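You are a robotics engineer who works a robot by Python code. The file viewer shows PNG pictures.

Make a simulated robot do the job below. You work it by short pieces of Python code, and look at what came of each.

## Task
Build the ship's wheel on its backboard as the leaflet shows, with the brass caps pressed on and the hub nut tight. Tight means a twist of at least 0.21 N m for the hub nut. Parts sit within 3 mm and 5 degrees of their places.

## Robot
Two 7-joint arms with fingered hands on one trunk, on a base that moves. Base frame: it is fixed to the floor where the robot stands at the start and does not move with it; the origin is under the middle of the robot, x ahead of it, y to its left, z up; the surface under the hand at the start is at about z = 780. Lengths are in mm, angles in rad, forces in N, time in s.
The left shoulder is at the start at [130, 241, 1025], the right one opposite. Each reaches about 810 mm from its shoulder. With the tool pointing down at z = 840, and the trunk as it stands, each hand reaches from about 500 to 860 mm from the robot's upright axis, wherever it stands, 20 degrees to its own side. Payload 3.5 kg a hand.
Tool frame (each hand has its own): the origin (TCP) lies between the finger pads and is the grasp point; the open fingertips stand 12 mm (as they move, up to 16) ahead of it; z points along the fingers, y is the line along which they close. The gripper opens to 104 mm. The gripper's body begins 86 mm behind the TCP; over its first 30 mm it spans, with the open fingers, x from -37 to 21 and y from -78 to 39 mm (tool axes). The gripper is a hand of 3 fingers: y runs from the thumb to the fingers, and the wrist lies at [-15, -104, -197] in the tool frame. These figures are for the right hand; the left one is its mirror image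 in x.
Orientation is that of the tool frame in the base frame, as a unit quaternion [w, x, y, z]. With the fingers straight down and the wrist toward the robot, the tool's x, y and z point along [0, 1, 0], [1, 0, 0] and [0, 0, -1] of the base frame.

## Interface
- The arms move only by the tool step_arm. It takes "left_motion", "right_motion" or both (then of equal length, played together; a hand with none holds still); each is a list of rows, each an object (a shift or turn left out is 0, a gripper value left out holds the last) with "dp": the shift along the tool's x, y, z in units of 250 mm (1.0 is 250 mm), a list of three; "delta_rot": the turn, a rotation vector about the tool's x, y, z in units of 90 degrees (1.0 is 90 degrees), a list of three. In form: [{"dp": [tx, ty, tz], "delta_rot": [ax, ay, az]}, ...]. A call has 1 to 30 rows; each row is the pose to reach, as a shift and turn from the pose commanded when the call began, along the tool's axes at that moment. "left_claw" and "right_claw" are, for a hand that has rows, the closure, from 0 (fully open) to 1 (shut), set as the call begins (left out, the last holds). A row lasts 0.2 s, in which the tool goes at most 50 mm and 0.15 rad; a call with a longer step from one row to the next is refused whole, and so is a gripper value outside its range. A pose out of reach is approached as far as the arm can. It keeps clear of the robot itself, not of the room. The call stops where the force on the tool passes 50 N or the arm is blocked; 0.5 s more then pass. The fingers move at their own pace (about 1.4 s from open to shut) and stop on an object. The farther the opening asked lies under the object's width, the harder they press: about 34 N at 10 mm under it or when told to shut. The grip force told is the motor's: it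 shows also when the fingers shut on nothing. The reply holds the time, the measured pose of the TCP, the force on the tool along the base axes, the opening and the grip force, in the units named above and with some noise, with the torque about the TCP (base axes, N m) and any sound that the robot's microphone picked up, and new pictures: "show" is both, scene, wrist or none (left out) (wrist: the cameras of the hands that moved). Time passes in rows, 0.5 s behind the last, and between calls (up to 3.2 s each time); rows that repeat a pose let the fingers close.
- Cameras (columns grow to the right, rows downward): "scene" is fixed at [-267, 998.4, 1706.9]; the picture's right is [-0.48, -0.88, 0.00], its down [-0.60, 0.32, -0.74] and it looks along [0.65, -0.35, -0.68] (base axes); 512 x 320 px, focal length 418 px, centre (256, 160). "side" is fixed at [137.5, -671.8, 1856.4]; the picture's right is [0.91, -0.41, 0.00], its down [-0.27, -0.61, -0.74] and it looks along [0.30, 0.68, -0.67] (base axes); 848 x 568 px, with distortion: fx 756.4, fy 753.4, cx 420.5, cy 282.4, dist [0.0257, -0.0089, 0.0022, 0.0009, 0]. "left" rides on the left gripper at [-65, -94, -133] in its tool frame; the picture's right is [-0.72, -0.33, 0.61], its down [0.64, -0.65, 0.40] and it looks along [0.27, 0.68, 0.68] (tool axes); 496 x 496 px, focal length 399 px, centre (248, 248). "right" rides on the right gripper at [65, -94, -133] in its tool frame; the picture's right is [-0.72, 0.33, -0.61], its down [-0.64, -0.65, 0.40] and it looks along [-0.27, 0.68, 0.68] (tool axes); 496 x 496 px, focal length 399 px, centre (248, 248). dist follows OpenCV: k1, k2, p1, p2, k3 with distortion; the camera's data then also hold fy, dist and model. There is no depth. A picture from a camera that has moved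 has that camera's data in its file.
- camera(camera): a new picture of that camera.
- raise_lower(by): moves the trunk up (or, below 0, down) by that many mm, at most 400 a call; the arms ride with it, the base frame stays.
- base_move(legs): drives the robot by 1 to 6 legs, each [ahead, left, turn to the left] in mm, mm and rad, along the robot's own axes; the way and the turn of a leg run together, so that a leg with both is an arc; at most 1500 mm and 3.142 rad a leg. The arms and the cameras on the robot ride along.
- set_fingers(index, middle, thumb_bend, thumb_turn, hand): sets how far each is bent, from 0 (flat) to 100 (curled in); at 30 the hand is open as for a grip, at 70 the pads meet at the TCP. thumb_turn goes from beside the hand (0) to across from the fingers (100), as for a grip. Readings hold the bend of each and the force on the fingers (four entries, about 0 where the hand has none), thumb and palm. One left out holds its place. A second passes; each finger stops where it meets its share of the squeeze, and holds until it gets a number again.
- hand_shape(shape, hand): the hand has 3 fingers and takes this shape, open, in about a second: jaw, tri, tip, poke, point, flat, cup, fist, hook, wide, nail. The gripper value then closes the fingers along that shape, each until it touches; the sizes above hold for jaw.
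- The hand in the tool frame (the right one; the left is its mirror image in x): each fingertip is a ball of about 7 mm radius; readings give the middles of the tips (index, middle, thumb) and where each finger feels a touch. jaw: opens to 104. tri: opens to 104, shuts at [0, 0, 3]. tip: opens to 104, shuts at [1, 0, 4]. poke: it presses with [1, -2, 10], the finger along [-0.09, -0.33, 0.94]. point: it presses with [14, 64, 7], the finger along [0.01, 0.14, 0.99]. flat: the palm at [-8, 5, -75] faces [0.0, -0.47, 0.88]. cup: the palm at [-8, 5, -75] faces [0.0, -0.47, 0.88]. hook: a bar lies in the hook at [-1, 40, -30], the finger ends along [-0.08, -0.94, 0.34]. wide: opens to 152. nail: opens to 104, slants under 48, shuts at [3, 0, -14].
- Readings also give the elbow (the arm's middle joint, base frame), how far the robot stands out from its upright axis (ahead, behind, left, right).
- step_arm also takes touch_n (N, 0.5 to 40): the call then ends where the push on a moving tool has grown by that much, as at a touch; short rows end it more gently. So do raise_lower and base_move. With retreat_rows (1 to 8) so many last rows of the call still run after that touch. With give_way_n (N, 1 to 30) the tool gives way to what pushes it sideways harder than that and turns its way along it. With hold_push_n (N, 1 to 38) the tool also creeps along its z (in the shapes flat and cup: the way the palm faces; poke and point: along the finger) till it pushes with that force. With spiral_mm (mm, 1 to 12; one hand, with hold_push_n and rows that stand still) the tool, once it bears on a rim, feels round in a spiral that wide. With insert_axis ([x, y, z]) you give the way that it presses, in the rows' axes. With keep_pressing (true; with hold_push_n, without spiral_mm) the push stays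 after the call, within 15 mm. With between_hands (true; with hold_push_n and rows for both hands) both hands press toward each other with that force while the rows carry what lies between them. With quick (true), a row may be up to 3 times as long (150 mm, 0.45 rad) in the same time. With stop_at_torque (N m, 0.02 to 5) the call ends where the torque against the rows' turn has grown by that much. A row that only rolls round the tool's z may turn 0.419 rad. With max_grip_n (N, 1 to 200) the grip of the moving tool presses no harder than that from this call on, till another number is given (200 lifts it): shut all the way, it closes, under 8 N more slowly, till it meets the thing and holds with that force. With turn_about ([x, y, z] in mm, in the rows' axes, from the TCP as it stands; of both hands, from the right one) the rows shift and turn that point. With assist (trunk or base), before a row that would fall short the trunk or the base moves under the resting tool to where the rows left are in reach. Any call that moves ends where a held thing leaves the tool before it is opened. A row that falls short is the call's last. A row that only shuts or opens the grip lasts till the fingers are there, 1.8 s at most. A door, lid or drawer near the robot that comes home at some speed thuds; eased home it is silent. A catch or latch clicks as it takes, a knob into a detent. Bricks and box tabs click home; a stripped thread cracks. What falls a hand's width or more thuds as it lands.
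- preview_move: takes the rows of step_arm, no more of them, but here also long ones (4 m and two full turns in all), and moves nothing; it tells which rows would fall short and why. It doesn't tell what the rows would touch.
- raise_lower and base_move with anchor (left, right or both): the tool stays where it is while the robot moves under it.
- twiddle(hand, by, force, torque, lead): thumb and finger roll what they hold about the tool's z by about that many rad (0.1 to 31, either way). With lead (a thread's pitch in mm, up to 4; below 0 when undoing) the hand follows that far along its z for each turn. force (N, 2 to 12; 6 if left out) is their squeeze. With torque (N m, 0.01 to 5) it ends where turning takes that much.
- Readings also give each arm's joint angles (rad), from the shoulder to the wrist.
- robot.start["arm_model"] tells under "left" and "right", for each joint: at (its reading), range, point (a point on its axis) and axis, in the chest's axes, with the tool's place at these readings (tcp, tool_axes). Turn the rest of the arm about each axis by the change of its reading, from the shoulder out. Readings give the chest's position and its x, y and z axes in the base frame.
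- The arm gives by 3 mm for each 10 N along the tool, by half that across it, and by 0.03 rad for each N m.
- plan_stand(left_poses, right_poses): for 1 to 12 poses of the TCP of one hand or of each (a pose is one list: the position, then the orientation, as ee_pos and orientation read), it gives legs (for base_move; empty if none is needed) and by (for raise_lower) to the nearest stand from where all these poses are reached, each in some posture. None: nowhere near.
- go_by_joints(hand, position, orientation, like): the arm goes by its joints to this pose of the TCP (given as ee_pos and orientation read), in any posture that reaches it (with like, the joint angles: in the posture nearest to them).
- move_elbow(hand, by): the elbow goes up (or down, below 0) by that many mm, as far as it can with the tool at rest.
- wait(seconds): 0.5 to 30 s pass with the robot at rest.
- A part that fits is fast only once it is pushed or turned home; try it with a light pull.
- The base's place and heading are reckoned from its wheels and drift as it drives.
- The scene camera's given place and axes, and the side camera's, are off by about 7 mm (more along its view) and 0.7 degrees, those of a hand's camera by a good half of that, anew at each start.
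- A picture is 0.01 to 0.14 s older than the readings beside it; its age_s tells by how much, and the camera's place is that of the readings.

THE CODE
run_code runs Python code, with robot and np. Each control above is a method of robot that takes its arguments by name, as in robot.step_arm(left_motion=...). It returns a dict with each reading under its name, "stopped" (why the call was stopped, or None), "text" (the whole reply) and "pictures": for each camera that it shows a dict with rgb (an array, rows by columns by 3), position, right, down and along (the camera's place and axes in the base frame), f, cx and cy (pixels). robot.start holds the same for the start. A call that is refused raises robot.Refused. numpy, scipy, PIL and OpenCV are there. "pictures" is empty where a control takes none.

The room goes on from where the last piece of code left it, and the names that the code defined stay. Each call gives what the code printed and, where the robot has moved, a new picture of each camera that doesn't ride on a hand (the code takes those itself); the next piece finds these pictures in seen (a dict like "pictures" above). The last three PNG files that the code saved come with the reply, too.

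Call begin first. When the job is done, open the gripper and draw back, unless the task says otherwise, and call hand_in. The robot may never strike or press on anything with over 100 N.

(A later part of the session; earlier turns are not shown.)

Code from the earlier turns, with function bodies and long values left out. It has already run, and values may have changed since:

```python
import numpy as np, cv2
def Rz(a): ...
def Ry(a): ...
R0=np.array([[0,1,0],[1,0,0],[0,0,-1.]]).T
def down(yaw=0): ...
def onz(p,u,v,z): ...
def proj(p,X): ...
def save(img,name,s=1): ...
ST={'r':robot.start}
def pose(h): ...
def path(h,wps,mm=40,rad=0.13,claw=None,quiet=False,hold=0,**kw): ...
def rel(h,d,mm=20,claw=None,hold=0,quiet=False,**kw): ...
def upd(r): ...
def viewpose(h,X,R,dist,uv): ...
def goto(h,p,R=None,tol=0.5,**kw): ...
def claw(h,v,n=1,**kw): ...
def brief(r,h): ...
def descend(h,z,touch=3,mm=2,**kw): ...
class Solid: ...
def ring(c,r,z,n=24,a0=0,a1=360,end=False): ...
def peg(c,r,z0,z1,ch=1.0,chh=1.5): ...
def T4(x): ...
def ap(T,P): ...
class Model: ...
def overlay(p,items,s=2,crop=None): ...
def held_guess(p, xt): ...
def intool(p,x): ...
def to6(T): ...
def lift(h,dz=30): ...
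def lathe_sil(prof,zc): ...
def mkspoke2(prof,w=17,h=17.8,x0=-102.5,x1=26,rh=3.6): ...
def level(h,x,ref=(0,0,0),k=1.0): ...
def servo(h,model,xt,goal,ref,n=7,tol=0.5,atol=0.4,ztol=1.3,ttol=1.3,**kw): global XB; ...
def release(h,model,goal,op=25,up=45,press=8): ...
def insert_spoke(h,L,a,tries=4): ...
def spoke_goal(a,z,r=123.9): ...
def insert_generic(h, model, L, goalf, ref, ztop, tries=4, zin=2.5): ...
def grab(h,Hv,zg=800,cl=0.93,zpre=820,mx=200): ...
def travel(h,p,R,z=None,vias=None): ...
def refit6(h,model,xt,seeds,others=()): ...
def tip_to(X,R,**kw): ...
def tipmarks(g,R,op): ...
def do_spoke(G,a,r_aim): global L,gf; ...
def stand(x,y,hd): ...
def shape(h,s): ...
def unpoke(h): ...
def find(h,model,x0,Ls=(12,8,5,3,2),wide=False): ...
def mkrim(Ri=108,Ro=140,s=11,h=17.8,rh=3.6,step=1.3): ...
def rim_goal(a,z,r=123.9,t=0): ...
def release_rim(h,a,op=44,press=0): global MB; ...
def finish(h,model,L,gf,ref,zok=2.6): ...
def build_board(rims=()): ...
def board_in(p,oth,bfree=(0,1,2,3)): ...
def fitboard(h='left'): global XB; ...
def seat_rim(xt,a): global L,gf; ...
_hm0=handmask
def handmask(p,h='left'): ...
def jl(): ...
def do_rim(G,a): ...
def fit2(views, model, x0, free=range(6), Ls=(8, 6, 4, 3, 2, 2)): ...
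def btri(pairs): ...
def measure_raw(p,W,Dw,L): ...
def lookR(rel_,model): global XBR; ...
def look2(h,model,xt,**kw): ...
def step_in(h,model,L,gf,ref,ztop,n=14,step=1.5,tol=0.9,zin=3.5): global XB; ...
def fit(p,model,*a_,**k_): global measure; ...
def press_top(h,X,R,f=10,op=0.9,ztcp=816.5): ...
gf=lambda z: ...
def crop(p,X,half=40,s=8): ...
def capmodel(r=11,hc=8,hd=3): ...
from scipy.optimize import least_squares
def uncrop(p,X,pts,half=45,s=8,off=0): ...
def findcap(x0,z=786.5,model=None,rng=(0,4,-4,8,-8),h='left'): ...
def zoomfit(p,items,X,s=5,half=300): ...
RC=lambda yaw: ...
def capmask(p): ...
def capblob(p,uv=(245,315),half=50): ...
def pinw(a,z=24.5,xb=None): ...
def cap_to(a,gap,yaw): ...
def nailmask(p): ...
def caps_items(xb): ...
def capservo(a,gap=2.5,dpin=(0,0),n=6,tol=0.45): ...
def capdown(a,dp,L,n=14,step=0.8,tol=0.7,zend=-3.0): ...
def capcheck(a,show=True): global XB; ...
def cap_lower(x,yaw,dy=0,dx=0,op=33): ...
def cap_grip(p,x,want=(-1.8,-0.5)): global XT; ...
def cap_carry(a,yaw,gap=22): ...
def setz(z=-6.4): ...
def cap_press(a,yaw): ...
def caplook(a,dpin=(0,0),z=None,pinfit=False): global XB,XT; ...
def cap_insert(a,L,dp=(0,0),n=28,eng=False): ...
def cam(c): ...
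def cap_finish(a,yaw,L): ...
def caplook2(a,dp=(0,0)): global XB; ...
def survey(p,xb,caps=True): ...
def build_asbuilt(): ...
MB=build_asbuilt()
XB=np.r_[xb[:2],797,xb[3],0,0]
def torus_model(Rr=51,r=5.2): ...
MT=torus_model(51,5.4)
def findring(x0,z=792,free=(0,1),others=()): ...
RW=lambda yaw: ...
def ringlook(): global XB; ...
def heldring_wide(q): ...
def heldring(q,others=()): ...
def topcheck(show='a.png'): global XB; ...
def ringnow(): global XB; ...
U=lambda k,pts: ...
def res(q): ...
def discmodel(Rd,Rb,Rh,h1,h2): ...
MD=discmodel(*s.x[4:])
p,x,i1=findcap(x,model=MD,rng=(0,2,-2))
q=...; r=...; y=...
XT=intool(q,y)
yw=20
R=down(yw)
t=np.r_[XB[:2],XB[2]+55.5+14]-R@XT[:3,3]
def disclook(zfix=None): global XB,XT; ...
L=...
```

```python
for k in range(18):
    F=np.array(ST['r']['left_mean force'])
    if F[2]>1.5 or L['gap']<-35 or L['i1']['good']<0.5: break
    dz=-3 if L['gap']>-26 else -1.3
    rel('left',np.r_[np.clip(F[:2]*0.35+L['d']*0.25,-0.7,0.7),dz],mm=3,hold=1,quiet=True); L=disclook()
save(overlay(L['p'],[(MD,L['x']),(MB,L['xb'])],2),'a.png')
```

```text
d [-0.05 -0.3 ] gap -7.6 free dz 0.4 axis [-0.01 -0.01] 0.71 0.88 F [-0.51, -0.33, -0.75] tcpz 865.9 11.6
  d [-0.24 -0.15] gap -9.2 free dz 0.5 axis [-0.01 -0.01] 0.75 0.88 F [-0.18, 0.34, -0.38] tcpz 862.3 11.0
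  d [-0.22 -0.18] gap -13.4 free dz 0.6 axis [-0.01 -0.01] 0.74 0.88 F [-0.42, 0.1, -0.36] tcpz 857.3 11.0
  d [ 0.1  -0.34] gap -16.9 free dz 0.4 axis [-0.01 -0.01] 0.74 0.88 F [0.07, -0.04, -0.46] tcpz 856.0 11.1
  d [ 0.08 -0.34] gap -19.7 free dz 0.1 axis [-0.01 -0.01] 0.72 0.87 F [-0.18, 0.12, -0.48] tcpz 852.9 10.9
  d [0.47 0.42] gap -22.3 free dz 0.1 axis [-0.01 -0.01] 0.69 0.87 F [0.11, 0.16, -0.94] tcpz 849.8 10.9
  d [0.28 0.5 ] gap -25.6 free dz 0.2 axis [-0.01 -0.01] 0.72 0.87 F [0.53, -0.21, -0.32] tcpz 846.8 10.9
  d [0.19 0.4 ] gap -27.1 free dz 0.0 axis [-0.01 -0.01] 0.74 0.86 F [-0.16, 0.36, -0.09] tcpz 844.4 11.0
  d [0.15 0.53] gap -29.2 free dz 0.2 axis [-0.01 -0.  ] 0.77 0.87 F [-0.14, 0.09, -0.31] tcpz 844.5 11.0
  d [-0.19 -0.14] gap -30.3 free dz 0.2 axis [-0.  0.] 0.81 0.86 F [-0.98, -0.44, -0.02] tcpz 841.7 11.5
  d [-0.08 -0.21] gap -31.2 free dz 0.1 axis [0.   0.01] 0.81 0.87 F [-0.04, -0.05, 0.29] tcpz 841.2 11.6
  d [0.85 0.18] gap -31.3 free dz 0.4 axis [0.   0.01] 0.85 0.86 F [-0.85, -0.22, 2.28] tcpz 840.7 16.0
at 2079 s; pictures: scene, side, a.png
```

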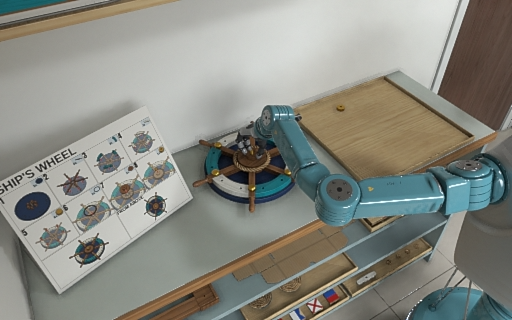

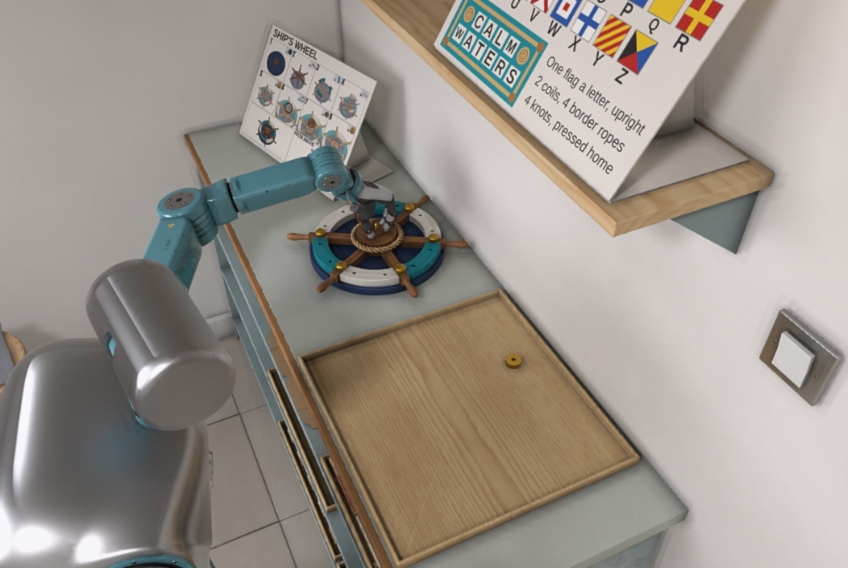

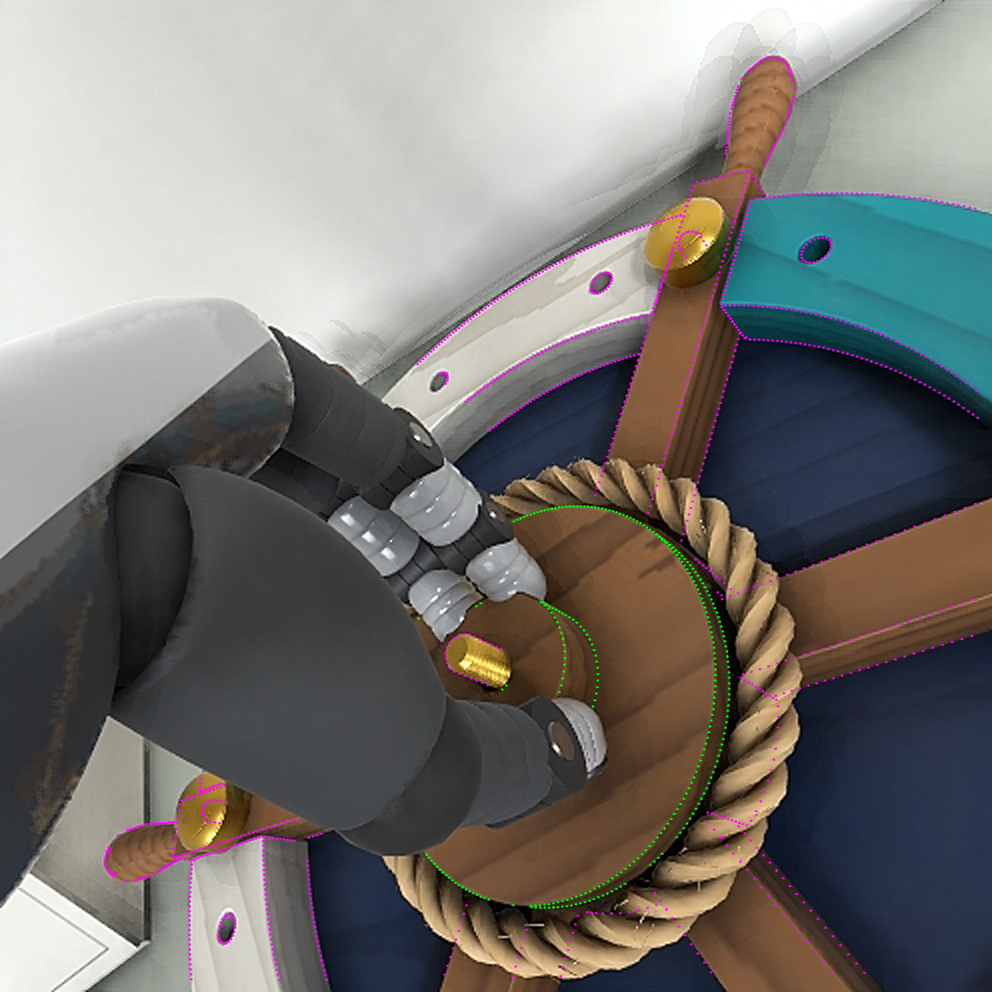

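```python
r=rel('left',(0,0,0),hold=5,hold_push_n=6); L=disclook()
rel('left',(0,0,1.5),mm=2,hold=1,quiet=True)
r=claw('left',1-50/104,6); brief(r,'left'); print(r['left_finger forces'])
r=rel('left',(0,0,45),mm=5,touch_n=3)
R=down(20); goto('left',np.r_[XB[:2],XB[2]+30]-R@[-45,25,50],R,mm=15)
def hubcheck():
    global XB
    upd(robot.wait(seconds=0.7)); p=cam('left'); p['hand']='left'
    m=_hm0(p,'left').astype(np.uint8); cv2.fillPoly(m,[cv2.convexHull(proj(p,np.vstack([ring(XB[:2],60,XB[2]+17,48),ring(XB[:2],60,XB[2]+30,48),ring(XB[:2],20,XB[2]+58,24)])).round().astype(np.int32))],1); p2=dict(p); p2['mask']=m>0
    xb,i2=board_in(p2,caps_items(XB)); print('board',xb[:4],i2); XB=xb.copy()
    x,i=fit(p,MD,np.r_[xb[:2],xb[2]+23.5,0,0,0],free=(0,1),Ls=(5,4,3,2)); y,j=fit(p,MD,x,free=(0,1,2,4,5),Ls=(3,2,2)); print('disc',x[:3]-xb[:3],i,'free',y[:3]-xb[:3],y[4:],j)
    c=[fit(p,MT,np.r_[xb[:2],xb[2]+h,0,0,0],free=(0,1,2,4,5),others=[(MD,T4(y))],Ls=(5,4,3,3)) for h in (23,25,27)]; z,k=max(c,key=lambda t:t[1]['good']); print('rope',z[:3]-xb[:3],z[4:],k)
    return p,y,z
p,y,z=hubcheck()
save(zoomfit(p,[(MD,y)],np.r_[XB[:2],XB[2]+30],s=4,half=520),'a.png')
```

```text
[l] t=2080 p=[575.3 555.2 840.5] yaw=20.0 z=[0.0, -0.003] F=[-0.6, 0.3, 5.6] T=[0.0, 0.08, 0.06] op=26.1 g=17.8 elb_z=996  
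  d [0.8  0.16] gap -31.5 free dz 0.5 axis [0.   0.01] 0.83 0.88 F [-0.23, 0.37, 5.73] tcpz 840.5 18.3
[l] t=2084 p=[575.2 555.2 840.7] yaw=19.8 z=[0.0, -0.003] F=[-0.2, 0.3, 0.9] T=[0.0, 0.01, 0.0] op=50.0 g=0.0 elb_z=997  
[0.1, 0.9, 0.0, 0.0, 0.3, 0.0]
[l] t=2086 p=[575.7 554.8 885.7] yaw=19.8 z=[-0.001, -0.002] F=[0.2, -0.1, 0.2] T=[0.02, 0.0, 0.01] op=49.8 g=0.0 elb_z=999  
board [575.03 561.76 797.48   1.95] {'n': 997, 'good': 0.86, 'rms': 0.41}
disc [-0.76  0.4  23.5 ] {'n': 526, 'good': 0.84, 'rms': 0.49} free [-1.29  0.18 24.72] [ 0.04 -0.1 ] {'n': 526, 'good': 0.89, 'rms': 0.33}
rope [-0.02  0.01 24.75] [-0.16 -0.14] {'n': 191, 'good': 0.7, 'rms': 0.52}
at 2089 s; pictures: scene, side, a.png
```

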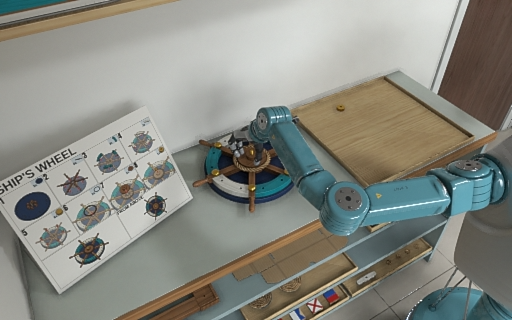

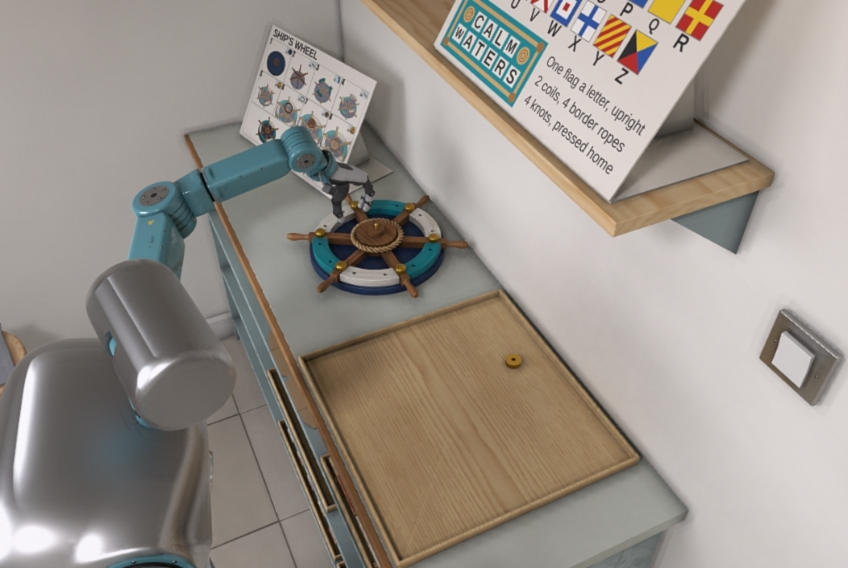

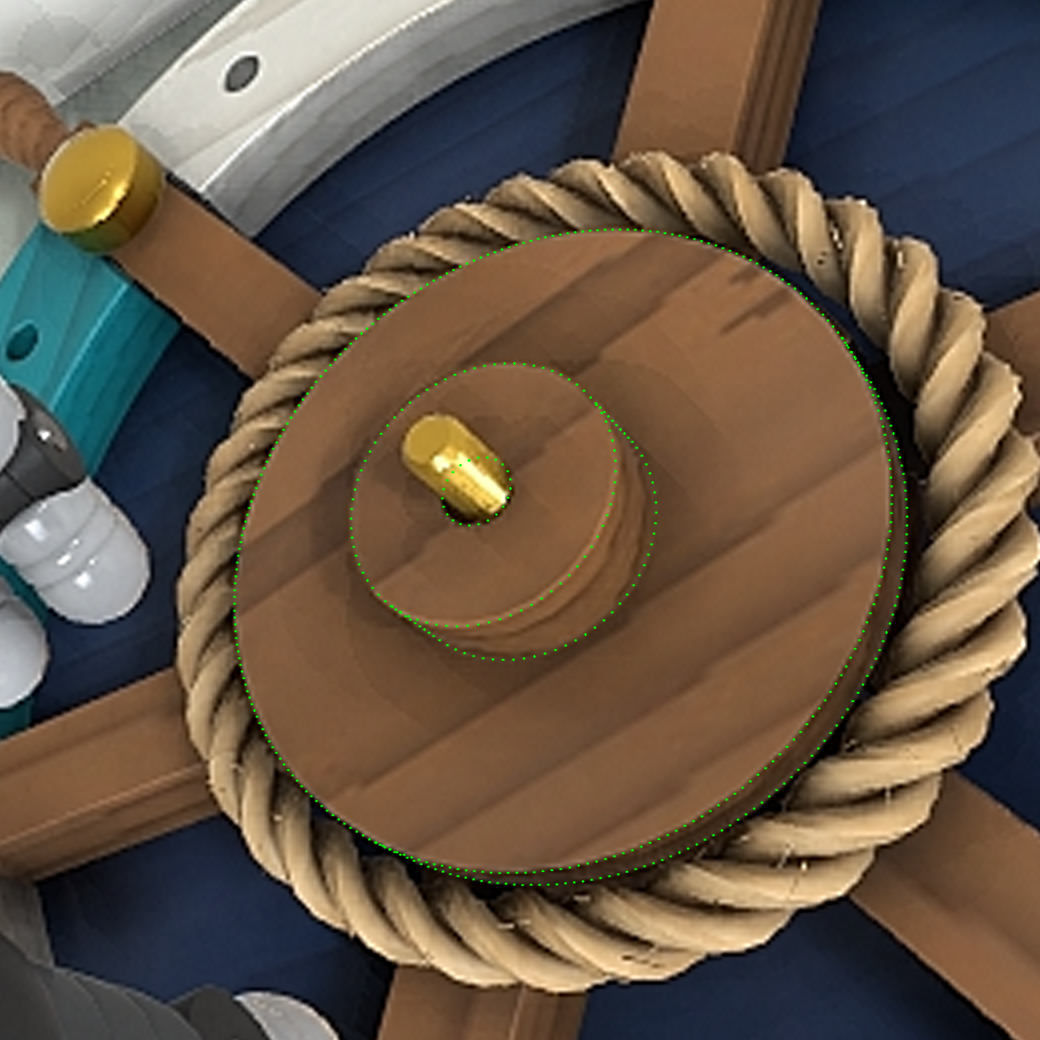

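```python
rel('left',(0,0,25),mm=10,quiet=True)
CN=np.array([683,133,792.]); PN=[]
path('left',[((600,350,915),down(0))],quiet=True)
for R,dist,uv in [(down(5),190,(350,270)),(down(-60),185,(330,290))]:
    t=viewpose('left',CN,R,dist,uv); t=t[0] if isinstance(t,tuple) else t; print(t); travel('left',t,R,z=860); jl()
    upd(robot.wait(seconds=0.7)); p=cam('left'); p['hand']='left'; PN.append(p)
save(np.hstack([crop(p,CN,50,8) for p in PN]),'a.png')
```

```text
[669.55 174.45 816.55]
joint margins [1.28 1.   1.42 1.16 2.05 0.59 2.09] elbow [364.3, 366.2, 956.7]
[707.13 152.45 811.6 ]
joint margins [1.15 0.65 1.76 0.24 1.51 0.72 2.02] elbow [388.2, 266.4, 1000.0]
at 2105 s; pictures: scene, side, a.png
```

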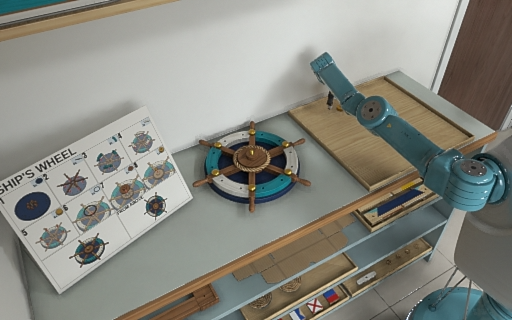

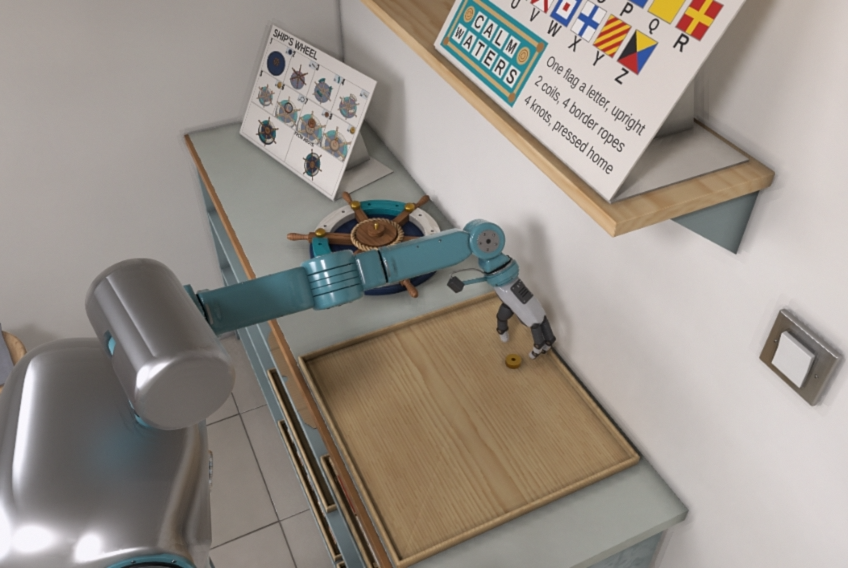

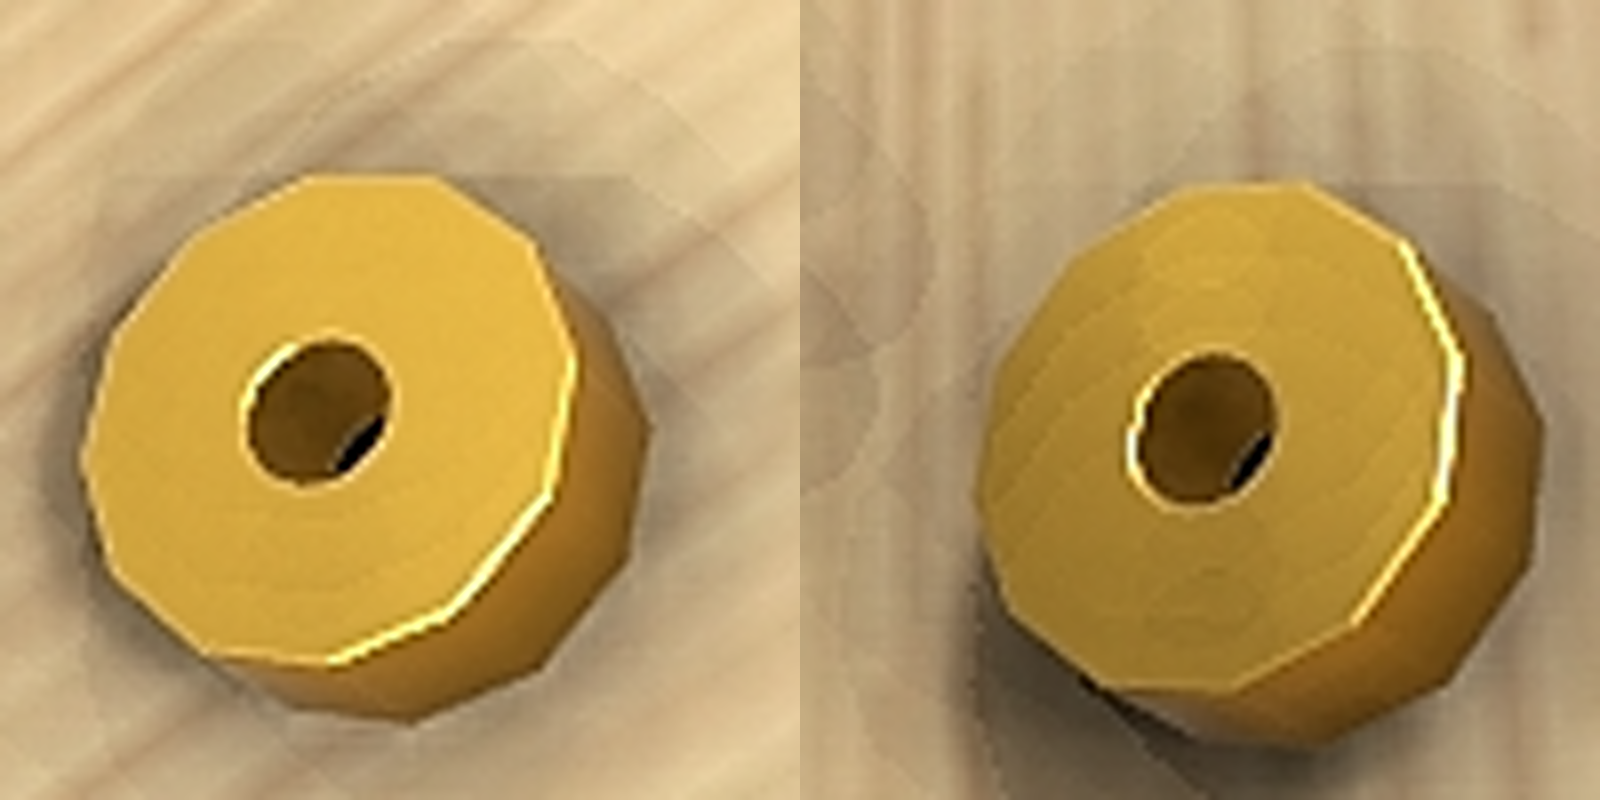

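```python
U=lambda k,pts: uncrop(PN[k],CN,pts,half=50,s=8,off=800*k)
obs=[(0,'t',[(307,177),(435,177),(532,243),(577,362),(553,497),(452,617),(328,664),(203,655),(108,572),(83,457),(110,335),(193,237)]),(0,'b',[(612,315),(652,430),(630,557),(542,668),(412,724),(288,712)]),(0,'h',[(330,338),(393,395),(305,488),(245,425)]),
(1,'t',[(1188,187),(1308,182),(1408,242),(1464,358),(1446,500),(1356,626),(1228,692),(1100,685),(1010,608),(977,490),(997,365),(1072,262)]),(1,'b',[(1493,318),(1547,432),(1530,565),(1448,685),(1325,745)]),(1,'h',[(1215,352),(1280,410),(1195,506),(1135,445)])]
def res(q):
    Rn,Rh,h=q[4:]; out=[]
    for k,n,pts in obs:
        r_,z={'t':(Rn,h),'b':(Rn,0),'h':(Rh,h)}[n]
        X=np.array([onz(PN[k],u,v,786.5+z) for u,v in U(k,pts)]); out+=list(np.hypot(*(X[:,:2]-q[2*k:2*k+2]).T)-r_)
    return out
s=least_squares(res,[683,133,683,133,15,4.4,11]); print(s.x,np.std(s.fun))
X=np.array([onz(PN[0],u,v,786.5+s.x[6]) for u,v in U(0,obs[0][2])])[:,:2]-s.x[:2]; an=np.degrees(np.angle(np.exp(12j*np.arctan2(X[:,1],X[:,0])).mean()))/12; print('corner angle',an)
RN,RH,HN=s.x[4:]
MN=Model([Solid(np.vstack([ring((0,0),RN,0,12),ring((0,0),RN,HN,12)]))],[ring((0,0),RH,HN+0.05,24,end=True)],step=0.9); MN.lin=False; ims=[]
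for k,p in enumerate(PN):
    x,i=fit(p,MN,np.r_[s.x[2*k:2*k+2],786.5,an,0,0],free=(0,1,3),Ls=(4,3,2)); print(x,i); ims.append(zoomfit(p,[(MN,x)],CN,s=6,half=300))
save(np.hstack(ims),'a.png'); xn=x
```

```text
[683.07 136.56 680.69 136.22  14.64   4.36  10.27] 0.18341134371762394
corner angle 5.079637292614805
[682.99 136.53 786.5    5.56   0.     0.  ] {'n': 182, 'good': 0.92, 'rms': 0.45}
[680.76 136.23 786.5    5.31   0.     0.  ] {'n': 182, 'good': 0.96, 'rms': 0.39}
at 2105 s; pictures: a.png
```

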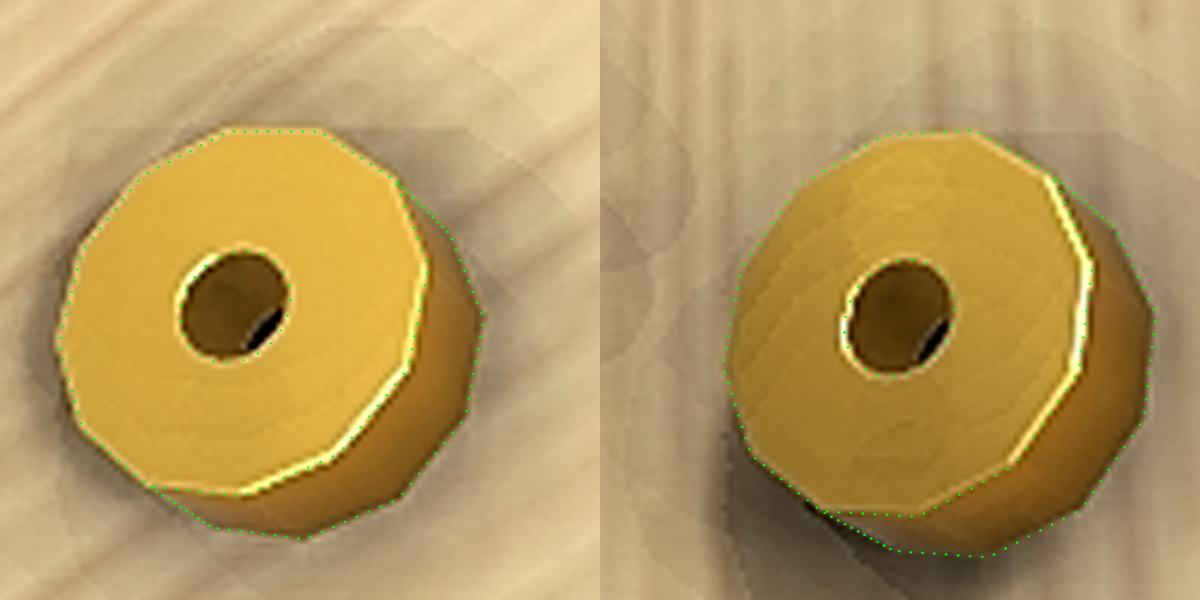

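```python
def findnut(x0,z=786.5,ans=(0,10,20)):
    upd(robot.wait(seconds=0.5)); p=cam('left'); p['hand']='left'; c=[]
    for dx,dy in [(0,0),(3,0),(-3,0),(0,3),(0,-3)]:
        for da in ans: c.append(fit(p,MN,np.r_[x0[0]+dx,x0[1]+dy,z,x0[3]+da,0,0],free=(0,1,3),Ls=(6,4,3,2)))
    x,i=max(c,key=lambda t:t[1]['good']); return p,x,i
claw('left',1-40/104,3); rel('left',(0,0,15),mm=8,quiet=True)
R=Rz(-9.6)@Ry(-0.5)@R0; off=np.array([2.5,0.5,0]); c=np.r_[682,136.4,0]-R@off
goto('left',(c[0],c[1],826),R,mm=10); goto('left',(c[0],c[1],813),R,mm=6); jl()
p,x,i1=findnut(xn); print(x,i1,to6(intool(p,x))[:3]); c=x[:3]-R@off
goto('left',(c[0],c[1],803),R,mm=4,touch_n=3)
r=descend('left',794,touch=2.5,mm=1.0); print(r.get('left_touch'))
r=claw('left',1-17/104,6,max_grip_n=200,hold_push_n=3.5); brief(r,'left'); print(r['left_finger forces'],r['left_fingertips'],r.get('left_touch'))
p,x,i1=findnut(x); XT=intool(p,x); print(x,i1,to6(XT)[:3])
r=rel('left',(0,0,8),mm=2); ims=[]
for k in range(4):
    r=upd(robot.wait(seconds=0.5 if k==0 else 4)); q=cam('left'); q['hand']='left'
    y,i=fit(q,MN,held_guess(q,XT),free=(0,1,3),Ls=(6,4,3,2)); print(y,i,to6(intool(q,y))[:3],r['left_opening'],r['left_finger forces'],r.get('left_touch')); ims.append(zoomfit(q,[(MN,y)],q['tcp']-[0,0,8],s=4,half=220))
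save(np.hstack(ims),'a.png')
```

```text
joint margins [1.36 0.88 1.57 1.21 2.08 0.67 2.4 ] elbow [372.6, 336.5, 936.1]
[681.5  135.43 786.5    4.55   0.     0.  ] {'n': 144, 'good': 0.93, 'rms': 0.41} [ 3.53 -0.33 25.78]
[l] t=2118 p=[678.8 133.5 797.7] yaw=-9.7 z=[0.009, 0.002] F=[0.5, 0.3, -0.1] T=[0.01, 0.0, -0.01] op=39.9 g=0.1 elb_z=928 STOP:stopped in row 11 (left hand): the force on the tool changed by as much as was asked; the commanded pose now l 
[None, None, [-4.4, -31.6, 12.9]]
[l] t=2120 p=[679.3 132.6 799. ] yaw=-9.7 z=[0.016, 0.003] F=[0.2, 0.4, 4.6] T=[0.02, -0.03, -0.01] op=22.2 g=18.5 elb_z=928  
[9.5, 7.0, 0.0, 0.0, 16.7, 0.1] [[-6.4, 15.5, 3.0], [12.4, 19.6, 3.2], [-0.5, -16.5, 1.9]] [[-3.7, 12.8, 2.6], [9.2, 14.7, 3.3], [1.4, -12.0, 3.1]]
[679.11 137.2  786.5   32.68   0.     0.  ] {'n': 80, 'good': 0.89, 'rms': 0.46} [ 4.38  0.14 11.11]
[l] t=2122 p=[678.1 133.2 803.4] yaw=-9.6 z=[0.01, 0.001] F=[-0.1, 1.3, -0.3] T=[0.0, 0.0, 0.02] op=22.7 g=18.8 elb_z=928  
[678.43 137.14 792.07  30.44   0.15   0.11] {'n': 88, 'good': 0.73, 'rms': 0.41} [ 4.52  0.25 11.11] 22.7 [7.4, 6.7, 0.1, 0.0, 14.1, 0.1] [[-3.4, 12.2, 2.7], [9.4, 15.4, 3.0], [2.8, -12.3, 2.1]]
[677.25 137.34 791.97  32.56   0.15   0.11] {'n': 89, 'good': 0.76, 'rms': 0.41} [ 4.53 -0.96 11.1 ] 22.0 [8.7, 6.6, 0.1, 0.0, 13.1, 0.0] [[-3.2, 11.9, 2.5], [9.6, 14.4, 3.2], [2.1, -13.0, 2.5]]
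[677.35 137.13 791.97  31.93   0.15   0.11] {'n': 88, 'good': 0.77, 'rms': 0.45} [ 4.34 -0.82 11.1 ] 22.0 [7.6, 6.9, 0.0, 0.0, 13.2, 0.0] [[-3.8, 11.9, 3.3], [10.3, 13.7, 2.8], [1.2, -13.7, 2.0]]
[677.55 137.23 791.97  33.06   0.15   0.11] {'n': 86, 'good': 0.83, 'rms': 0.49} [ 4.47 -0.64 11.1 ] 21.8 [6.3, 7.2, 0.1, 0.1, 13.3, 0.2] [[-3.8, 10.6, 2.8], [9.8, 13.8, 3.3], [1.7, -11.5, 1.4]]
at 2135 s; pictures: scene, side, a.png
```

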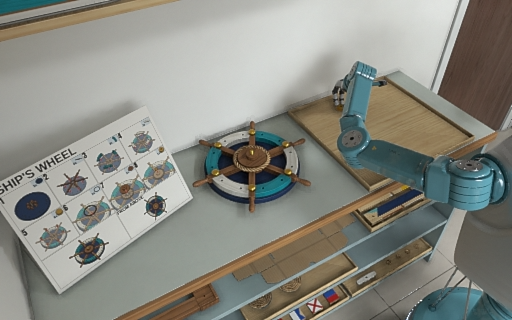

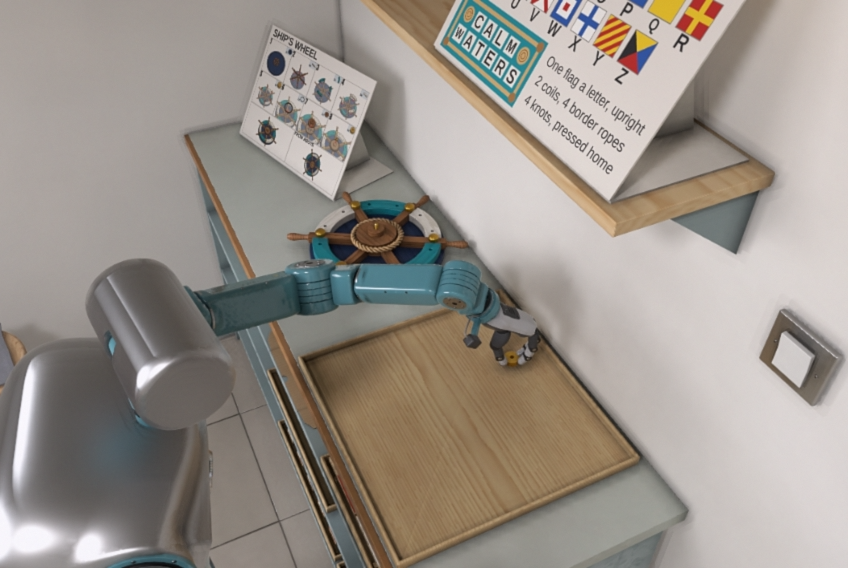

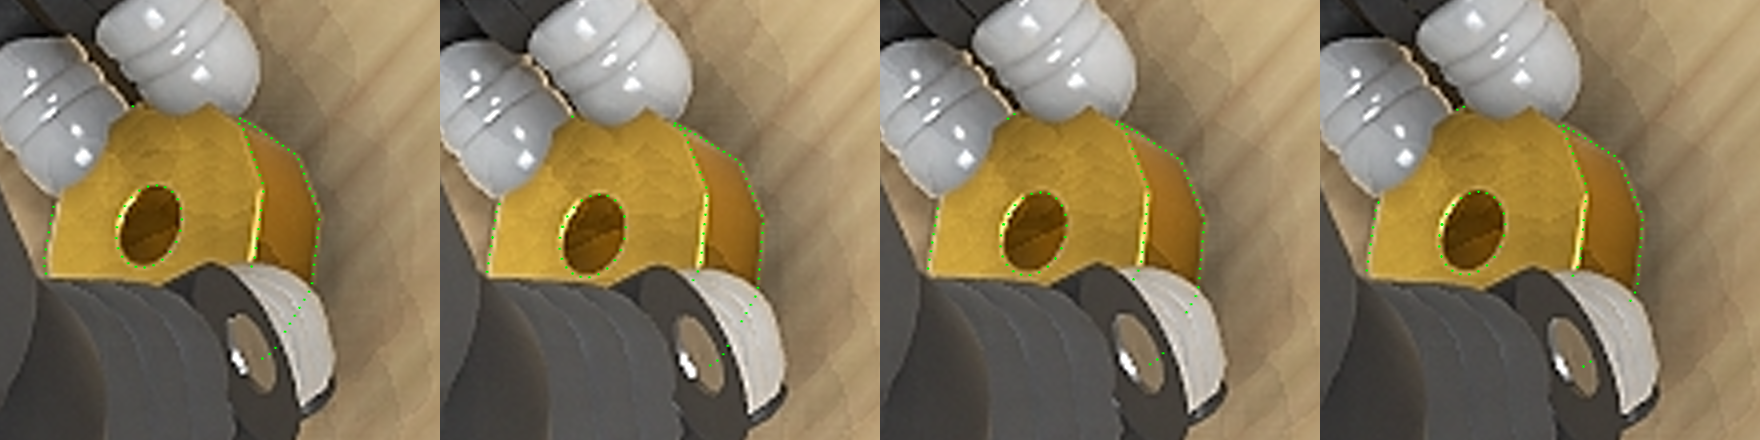

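```python
r=upd(robot.wait(seconds=8)); q=cam('left'); q['hand']='left'
y,i=fit(q,MN,held_guess(q,XT),free=(0,1,3),Ls=(6,4,3,2)); print(i,to6(intool(q,y))[:3],r['left_opening'],r['left_finger forces']); assert to6(intool(q,y))[0]>3.7
XT=intool(q,y); XT[2,3]=11.4
rel('left',(0,0,25),mm=6,quiet=True)
yw=50; R=Rz(yw)@Ry(-0.5)@R0; t=np.r_[XB[:2],XB[2]+55.5+22]-R@XT[:3,3]; print(t)
travel('left',t,R,z=888); brief(ST['r'],'left'); jl(); print(ST['r']["left joints allow a turn about the tool's z of"])
MBOLT=Model([Solid(peg((0,0),4,43,55.5,ch=0.5,chh=0.6)) if not isinstance(peg((0,0),4,43,55.5),Solid) else peg((0,0),4,43,55.5,ch=0.5,chh=0.6)],[],step=0.7)
def thumbmask(p):
    m=_hm0(p,'left').copy()
    im=cv2.GaussianBlur(p['rgb'],(0,0),0.7).astype(np.float32); mx=im.max(2); mn=im.min(2); sat=(mx-mn)/(mx+1)
    zone=np.zeros((496,496),np.uint8); cv2.circle(zone,(255,335),75,1,-1)
    th=cv2.morphologyEx(((sat<0.2)&(zone>0)).astype(np.uint8),cv2.MORPH_OPEN,np.ones((5,5),np.uint8))
    return m|(cv2.dilate(th,np.ones((5,5),np.uint8))>0)
def nutlook(bolt=False,db=(0,0),quiet=False):
    global XB,XT
    upd(robot.wait(seconds=0.5)); p=cam('left'); p['hand']='left'; p['mask']=thumbmask(p)
    x0=held_guess(p,XT); c=[fit(p,MN,x0+[0,0,0,da,0,0],free=(0,1,3),Ls=Ls) for Ls,da in [((2,2,2),0),((4,3,2),0),((4,3,2),8),((4,3,2),-8)]]; x,i1=max(c,key=lambda t:t[1]['good'])
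    xf,if_=fit(p,MN,x,free=(0,1,3,4,5),Ls=(2,2,2))
    m=p['mask'].astype(np.uint8); cv2.fillPoly(m,[cv2.convexHull(proj(p,np.vstack([ring(XB[:2],59,XB[2]+17,48),ring(XB[:2],59,XB[2]+30,48),ring(x[:2],17,x[2]+11,24)])).round().astype(np.int32))],1)
    p2=dict(p); p2['mask']=m>0; xb,i2=board_in(p2,caps_items(XB))
    if i2['good']>0.6: XB=xb.copy()
    if i1['good']>0.65: XT=intool(p,x)
    xd,i3=fit(p,MD,np.r_[xb[:2],xb[2]+23.5,0,0,0],free=(0,1),others=[(MN,T4(x))],Ls=(4,3,2))
    L=dict(p=p,x=x,xb=xb,i1=i1,i2=i2,d=xb[:2]+db-x[:2],gap=x[2]-xb[2]-55.5,ax=T4(xf)[:2,2],xd=xd)
    if bolt:
        y,ip=fit(p,MBOLT,np.r_[xb[:3],0,0,0],free=(0,1),others=[(MN,T4(x))],Ls=(4,3,2,2)); L['bolt']=y; print('bolt off',y[:2]-xb[:2],ip)
    if not quiet: print('  d',L['d'],'gap %.1f'%L['gap'],'axis',L['ax'].round(2),'disc',(xd[:2]-xb[:2]).round(1),i1['good'],i2['good'],'F',ST['r']['left_mean force'],'tcpz %.1f'%pose('left')[0][2],ST['r']['left_finger forces'][4],'byaw %.1f'%xb[3])
    return L
L=nutlook(bolt=True)
save(np.hstack([zoomfit(L['p'],[(MN,L['x']),(MBOLT,L['bolt'])],L['x'][:3]-[0,0,10],s=5,half=372),overlay(L['p'],[(MD,L['xd']),(MB,L['xb'])],1.5)]),'a.png')
```

```text
{'n': 80, 'good': 0.75, 'rms': 0.36} [ 4.82 -0.33 11.1 ] 22.0 [7.0, 7.4, 0.0, 0.1, 13.4, 0.1]
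[578.87 558.84 886.39]
[l] t=2149 p=[579.6 556.7 885.9] yaw=49.9 z=[0.005, 0.007] F=[0.9, -0.3, -0.1] T=[0.02, 0.01, 0.0] op=22.0 g=16.7 elb_z=981  
joint margins [1.44 1.31 1.79 1.1  2.07 0.38 2.03] elbow [239.6, 520.5, 981.0]
[1.571, -1.222]
bolt off [ 0.04 -0.77] {'n': 34, 'good': 0.82, 'rms': 0.32}
  d [-1.32  0.74] gap 21.5 axis [0.1  0.05] disc [-0.6  0.2] 0.73 0.9 F [-0.14, 0.22, -0.93] tcpz 885.7 12.7 byaw 1.7
at 2150 s; pictures: scene, side, a.png
```

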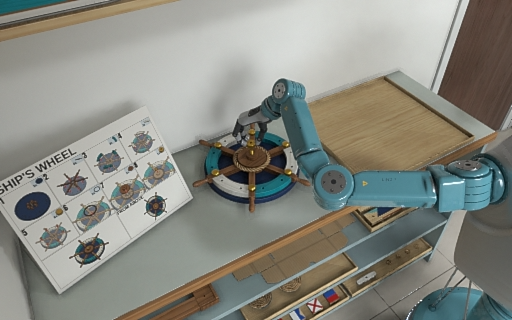

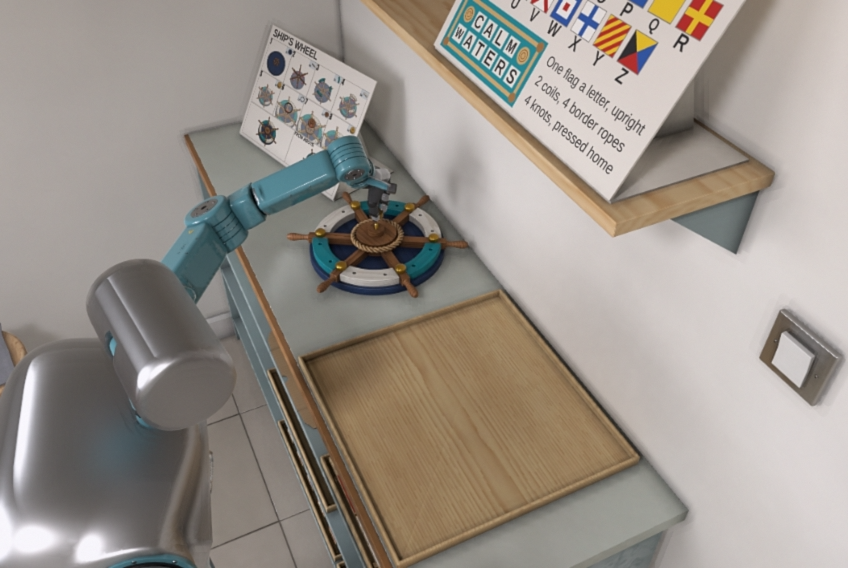

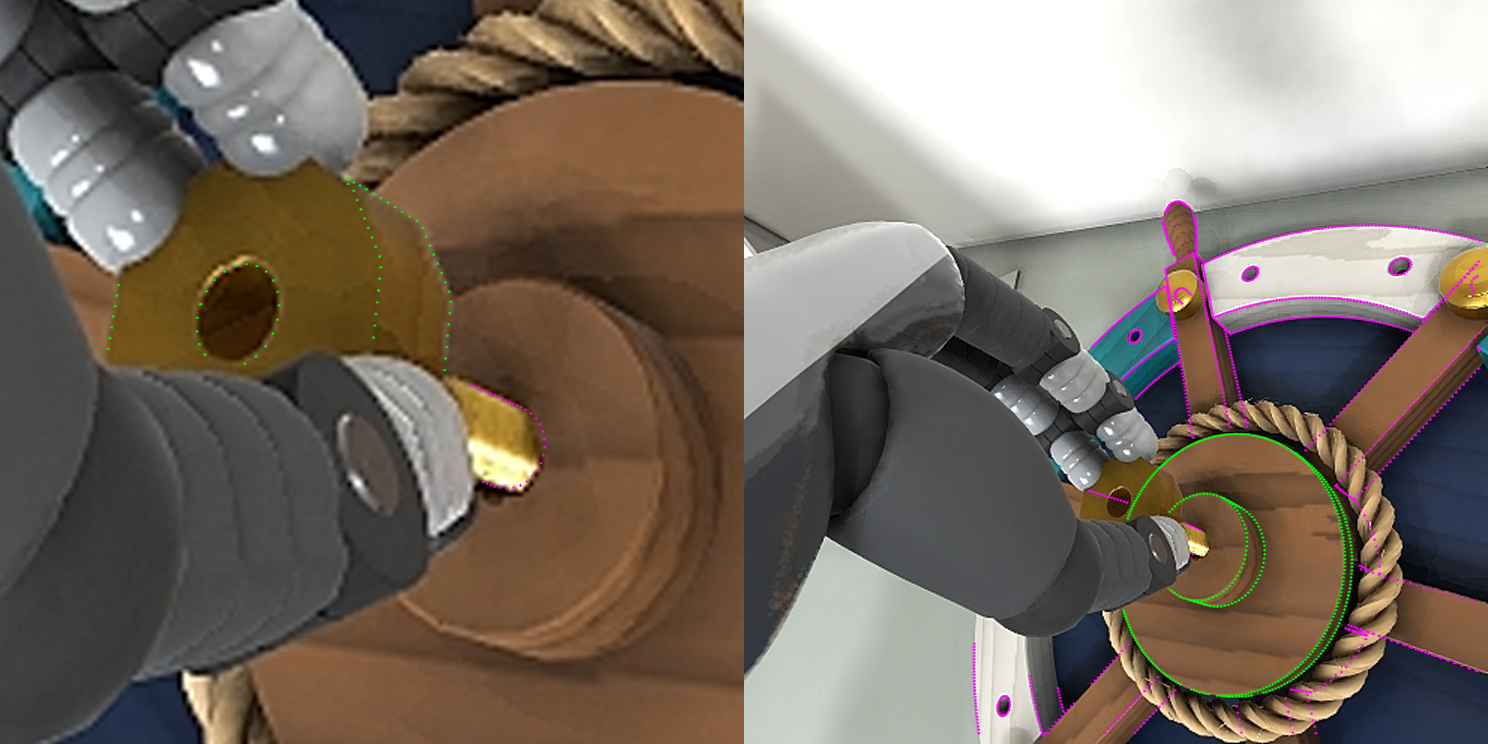

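```python
db=np.array([0,-0.2])
rel('left',np.r_[L['d'],6-L['gap']],mm=3,hold=1,quiet=True); L=nutlook(db=db)
for k in range(24):
    e=np.hypot(*L['d']); F=np.array(ST['r']['left_mean force']); fl=np.hypot(*F[:2])
    if F[2]>0.9 or fl>1.2 or L['gap']<-3.5 or L['i1']['good']<0.5: break
    dz=-1.2 if L['gap']>3.5 else (-0.9 if (e<0.7 or L['gap']>2.2) else 0)
    rel('left',np.r_[np.clip(L['d']*0.45,-1,1),dz],mm=3,hold=1,quiet=True); L=nutlook(db=db)
save(zoomfit(L['p'],[(MN,L['x'])],L['x'][:3],s=6,half=420),'a.png')
```

```text
d [-0.01 -0.25] gap 5.8 axis [0.01 0.01] disc [-0.7  0.2] 0.71 0.89 F [0.08, 0.12, -0.92] tcpz 870.2 12.8 byaw 1.7
  d [ 0.57 -0.7 ] gap 5.6 axis [0.   0.02] disc [-0.5  0.2] 0.72 0.92 F [0.19, 0.27, -0.42] tcpz 869.4 12.8 byaw 1.7
  d [ 1.24 -0.01] gap 4.2 axis [0.04 0.03] disc [-0.7  0.2] 0.75 0.88 F [0.16, -0.45, -0.38] tcpz 869.5 12.9 byaw 1.9
  d [0.1  0.53] gap 3.0 axis [0.03 0.02] disc [-0.6  0.1] 0.75 0.91 F [-0.42, -0.25, -0.71] tcpz 867.5 12.8 byaw 1.7
  d [0.03 0.26] gap 2.5 axis [0.01 0.03] disc [-0.6  0.1] 0.74 0.89 F [0.04, 0.33, 1.01] tcpz 867.1 13.5 byaw 1.7
at 2156 s; pictures: scene, side, a.png
```

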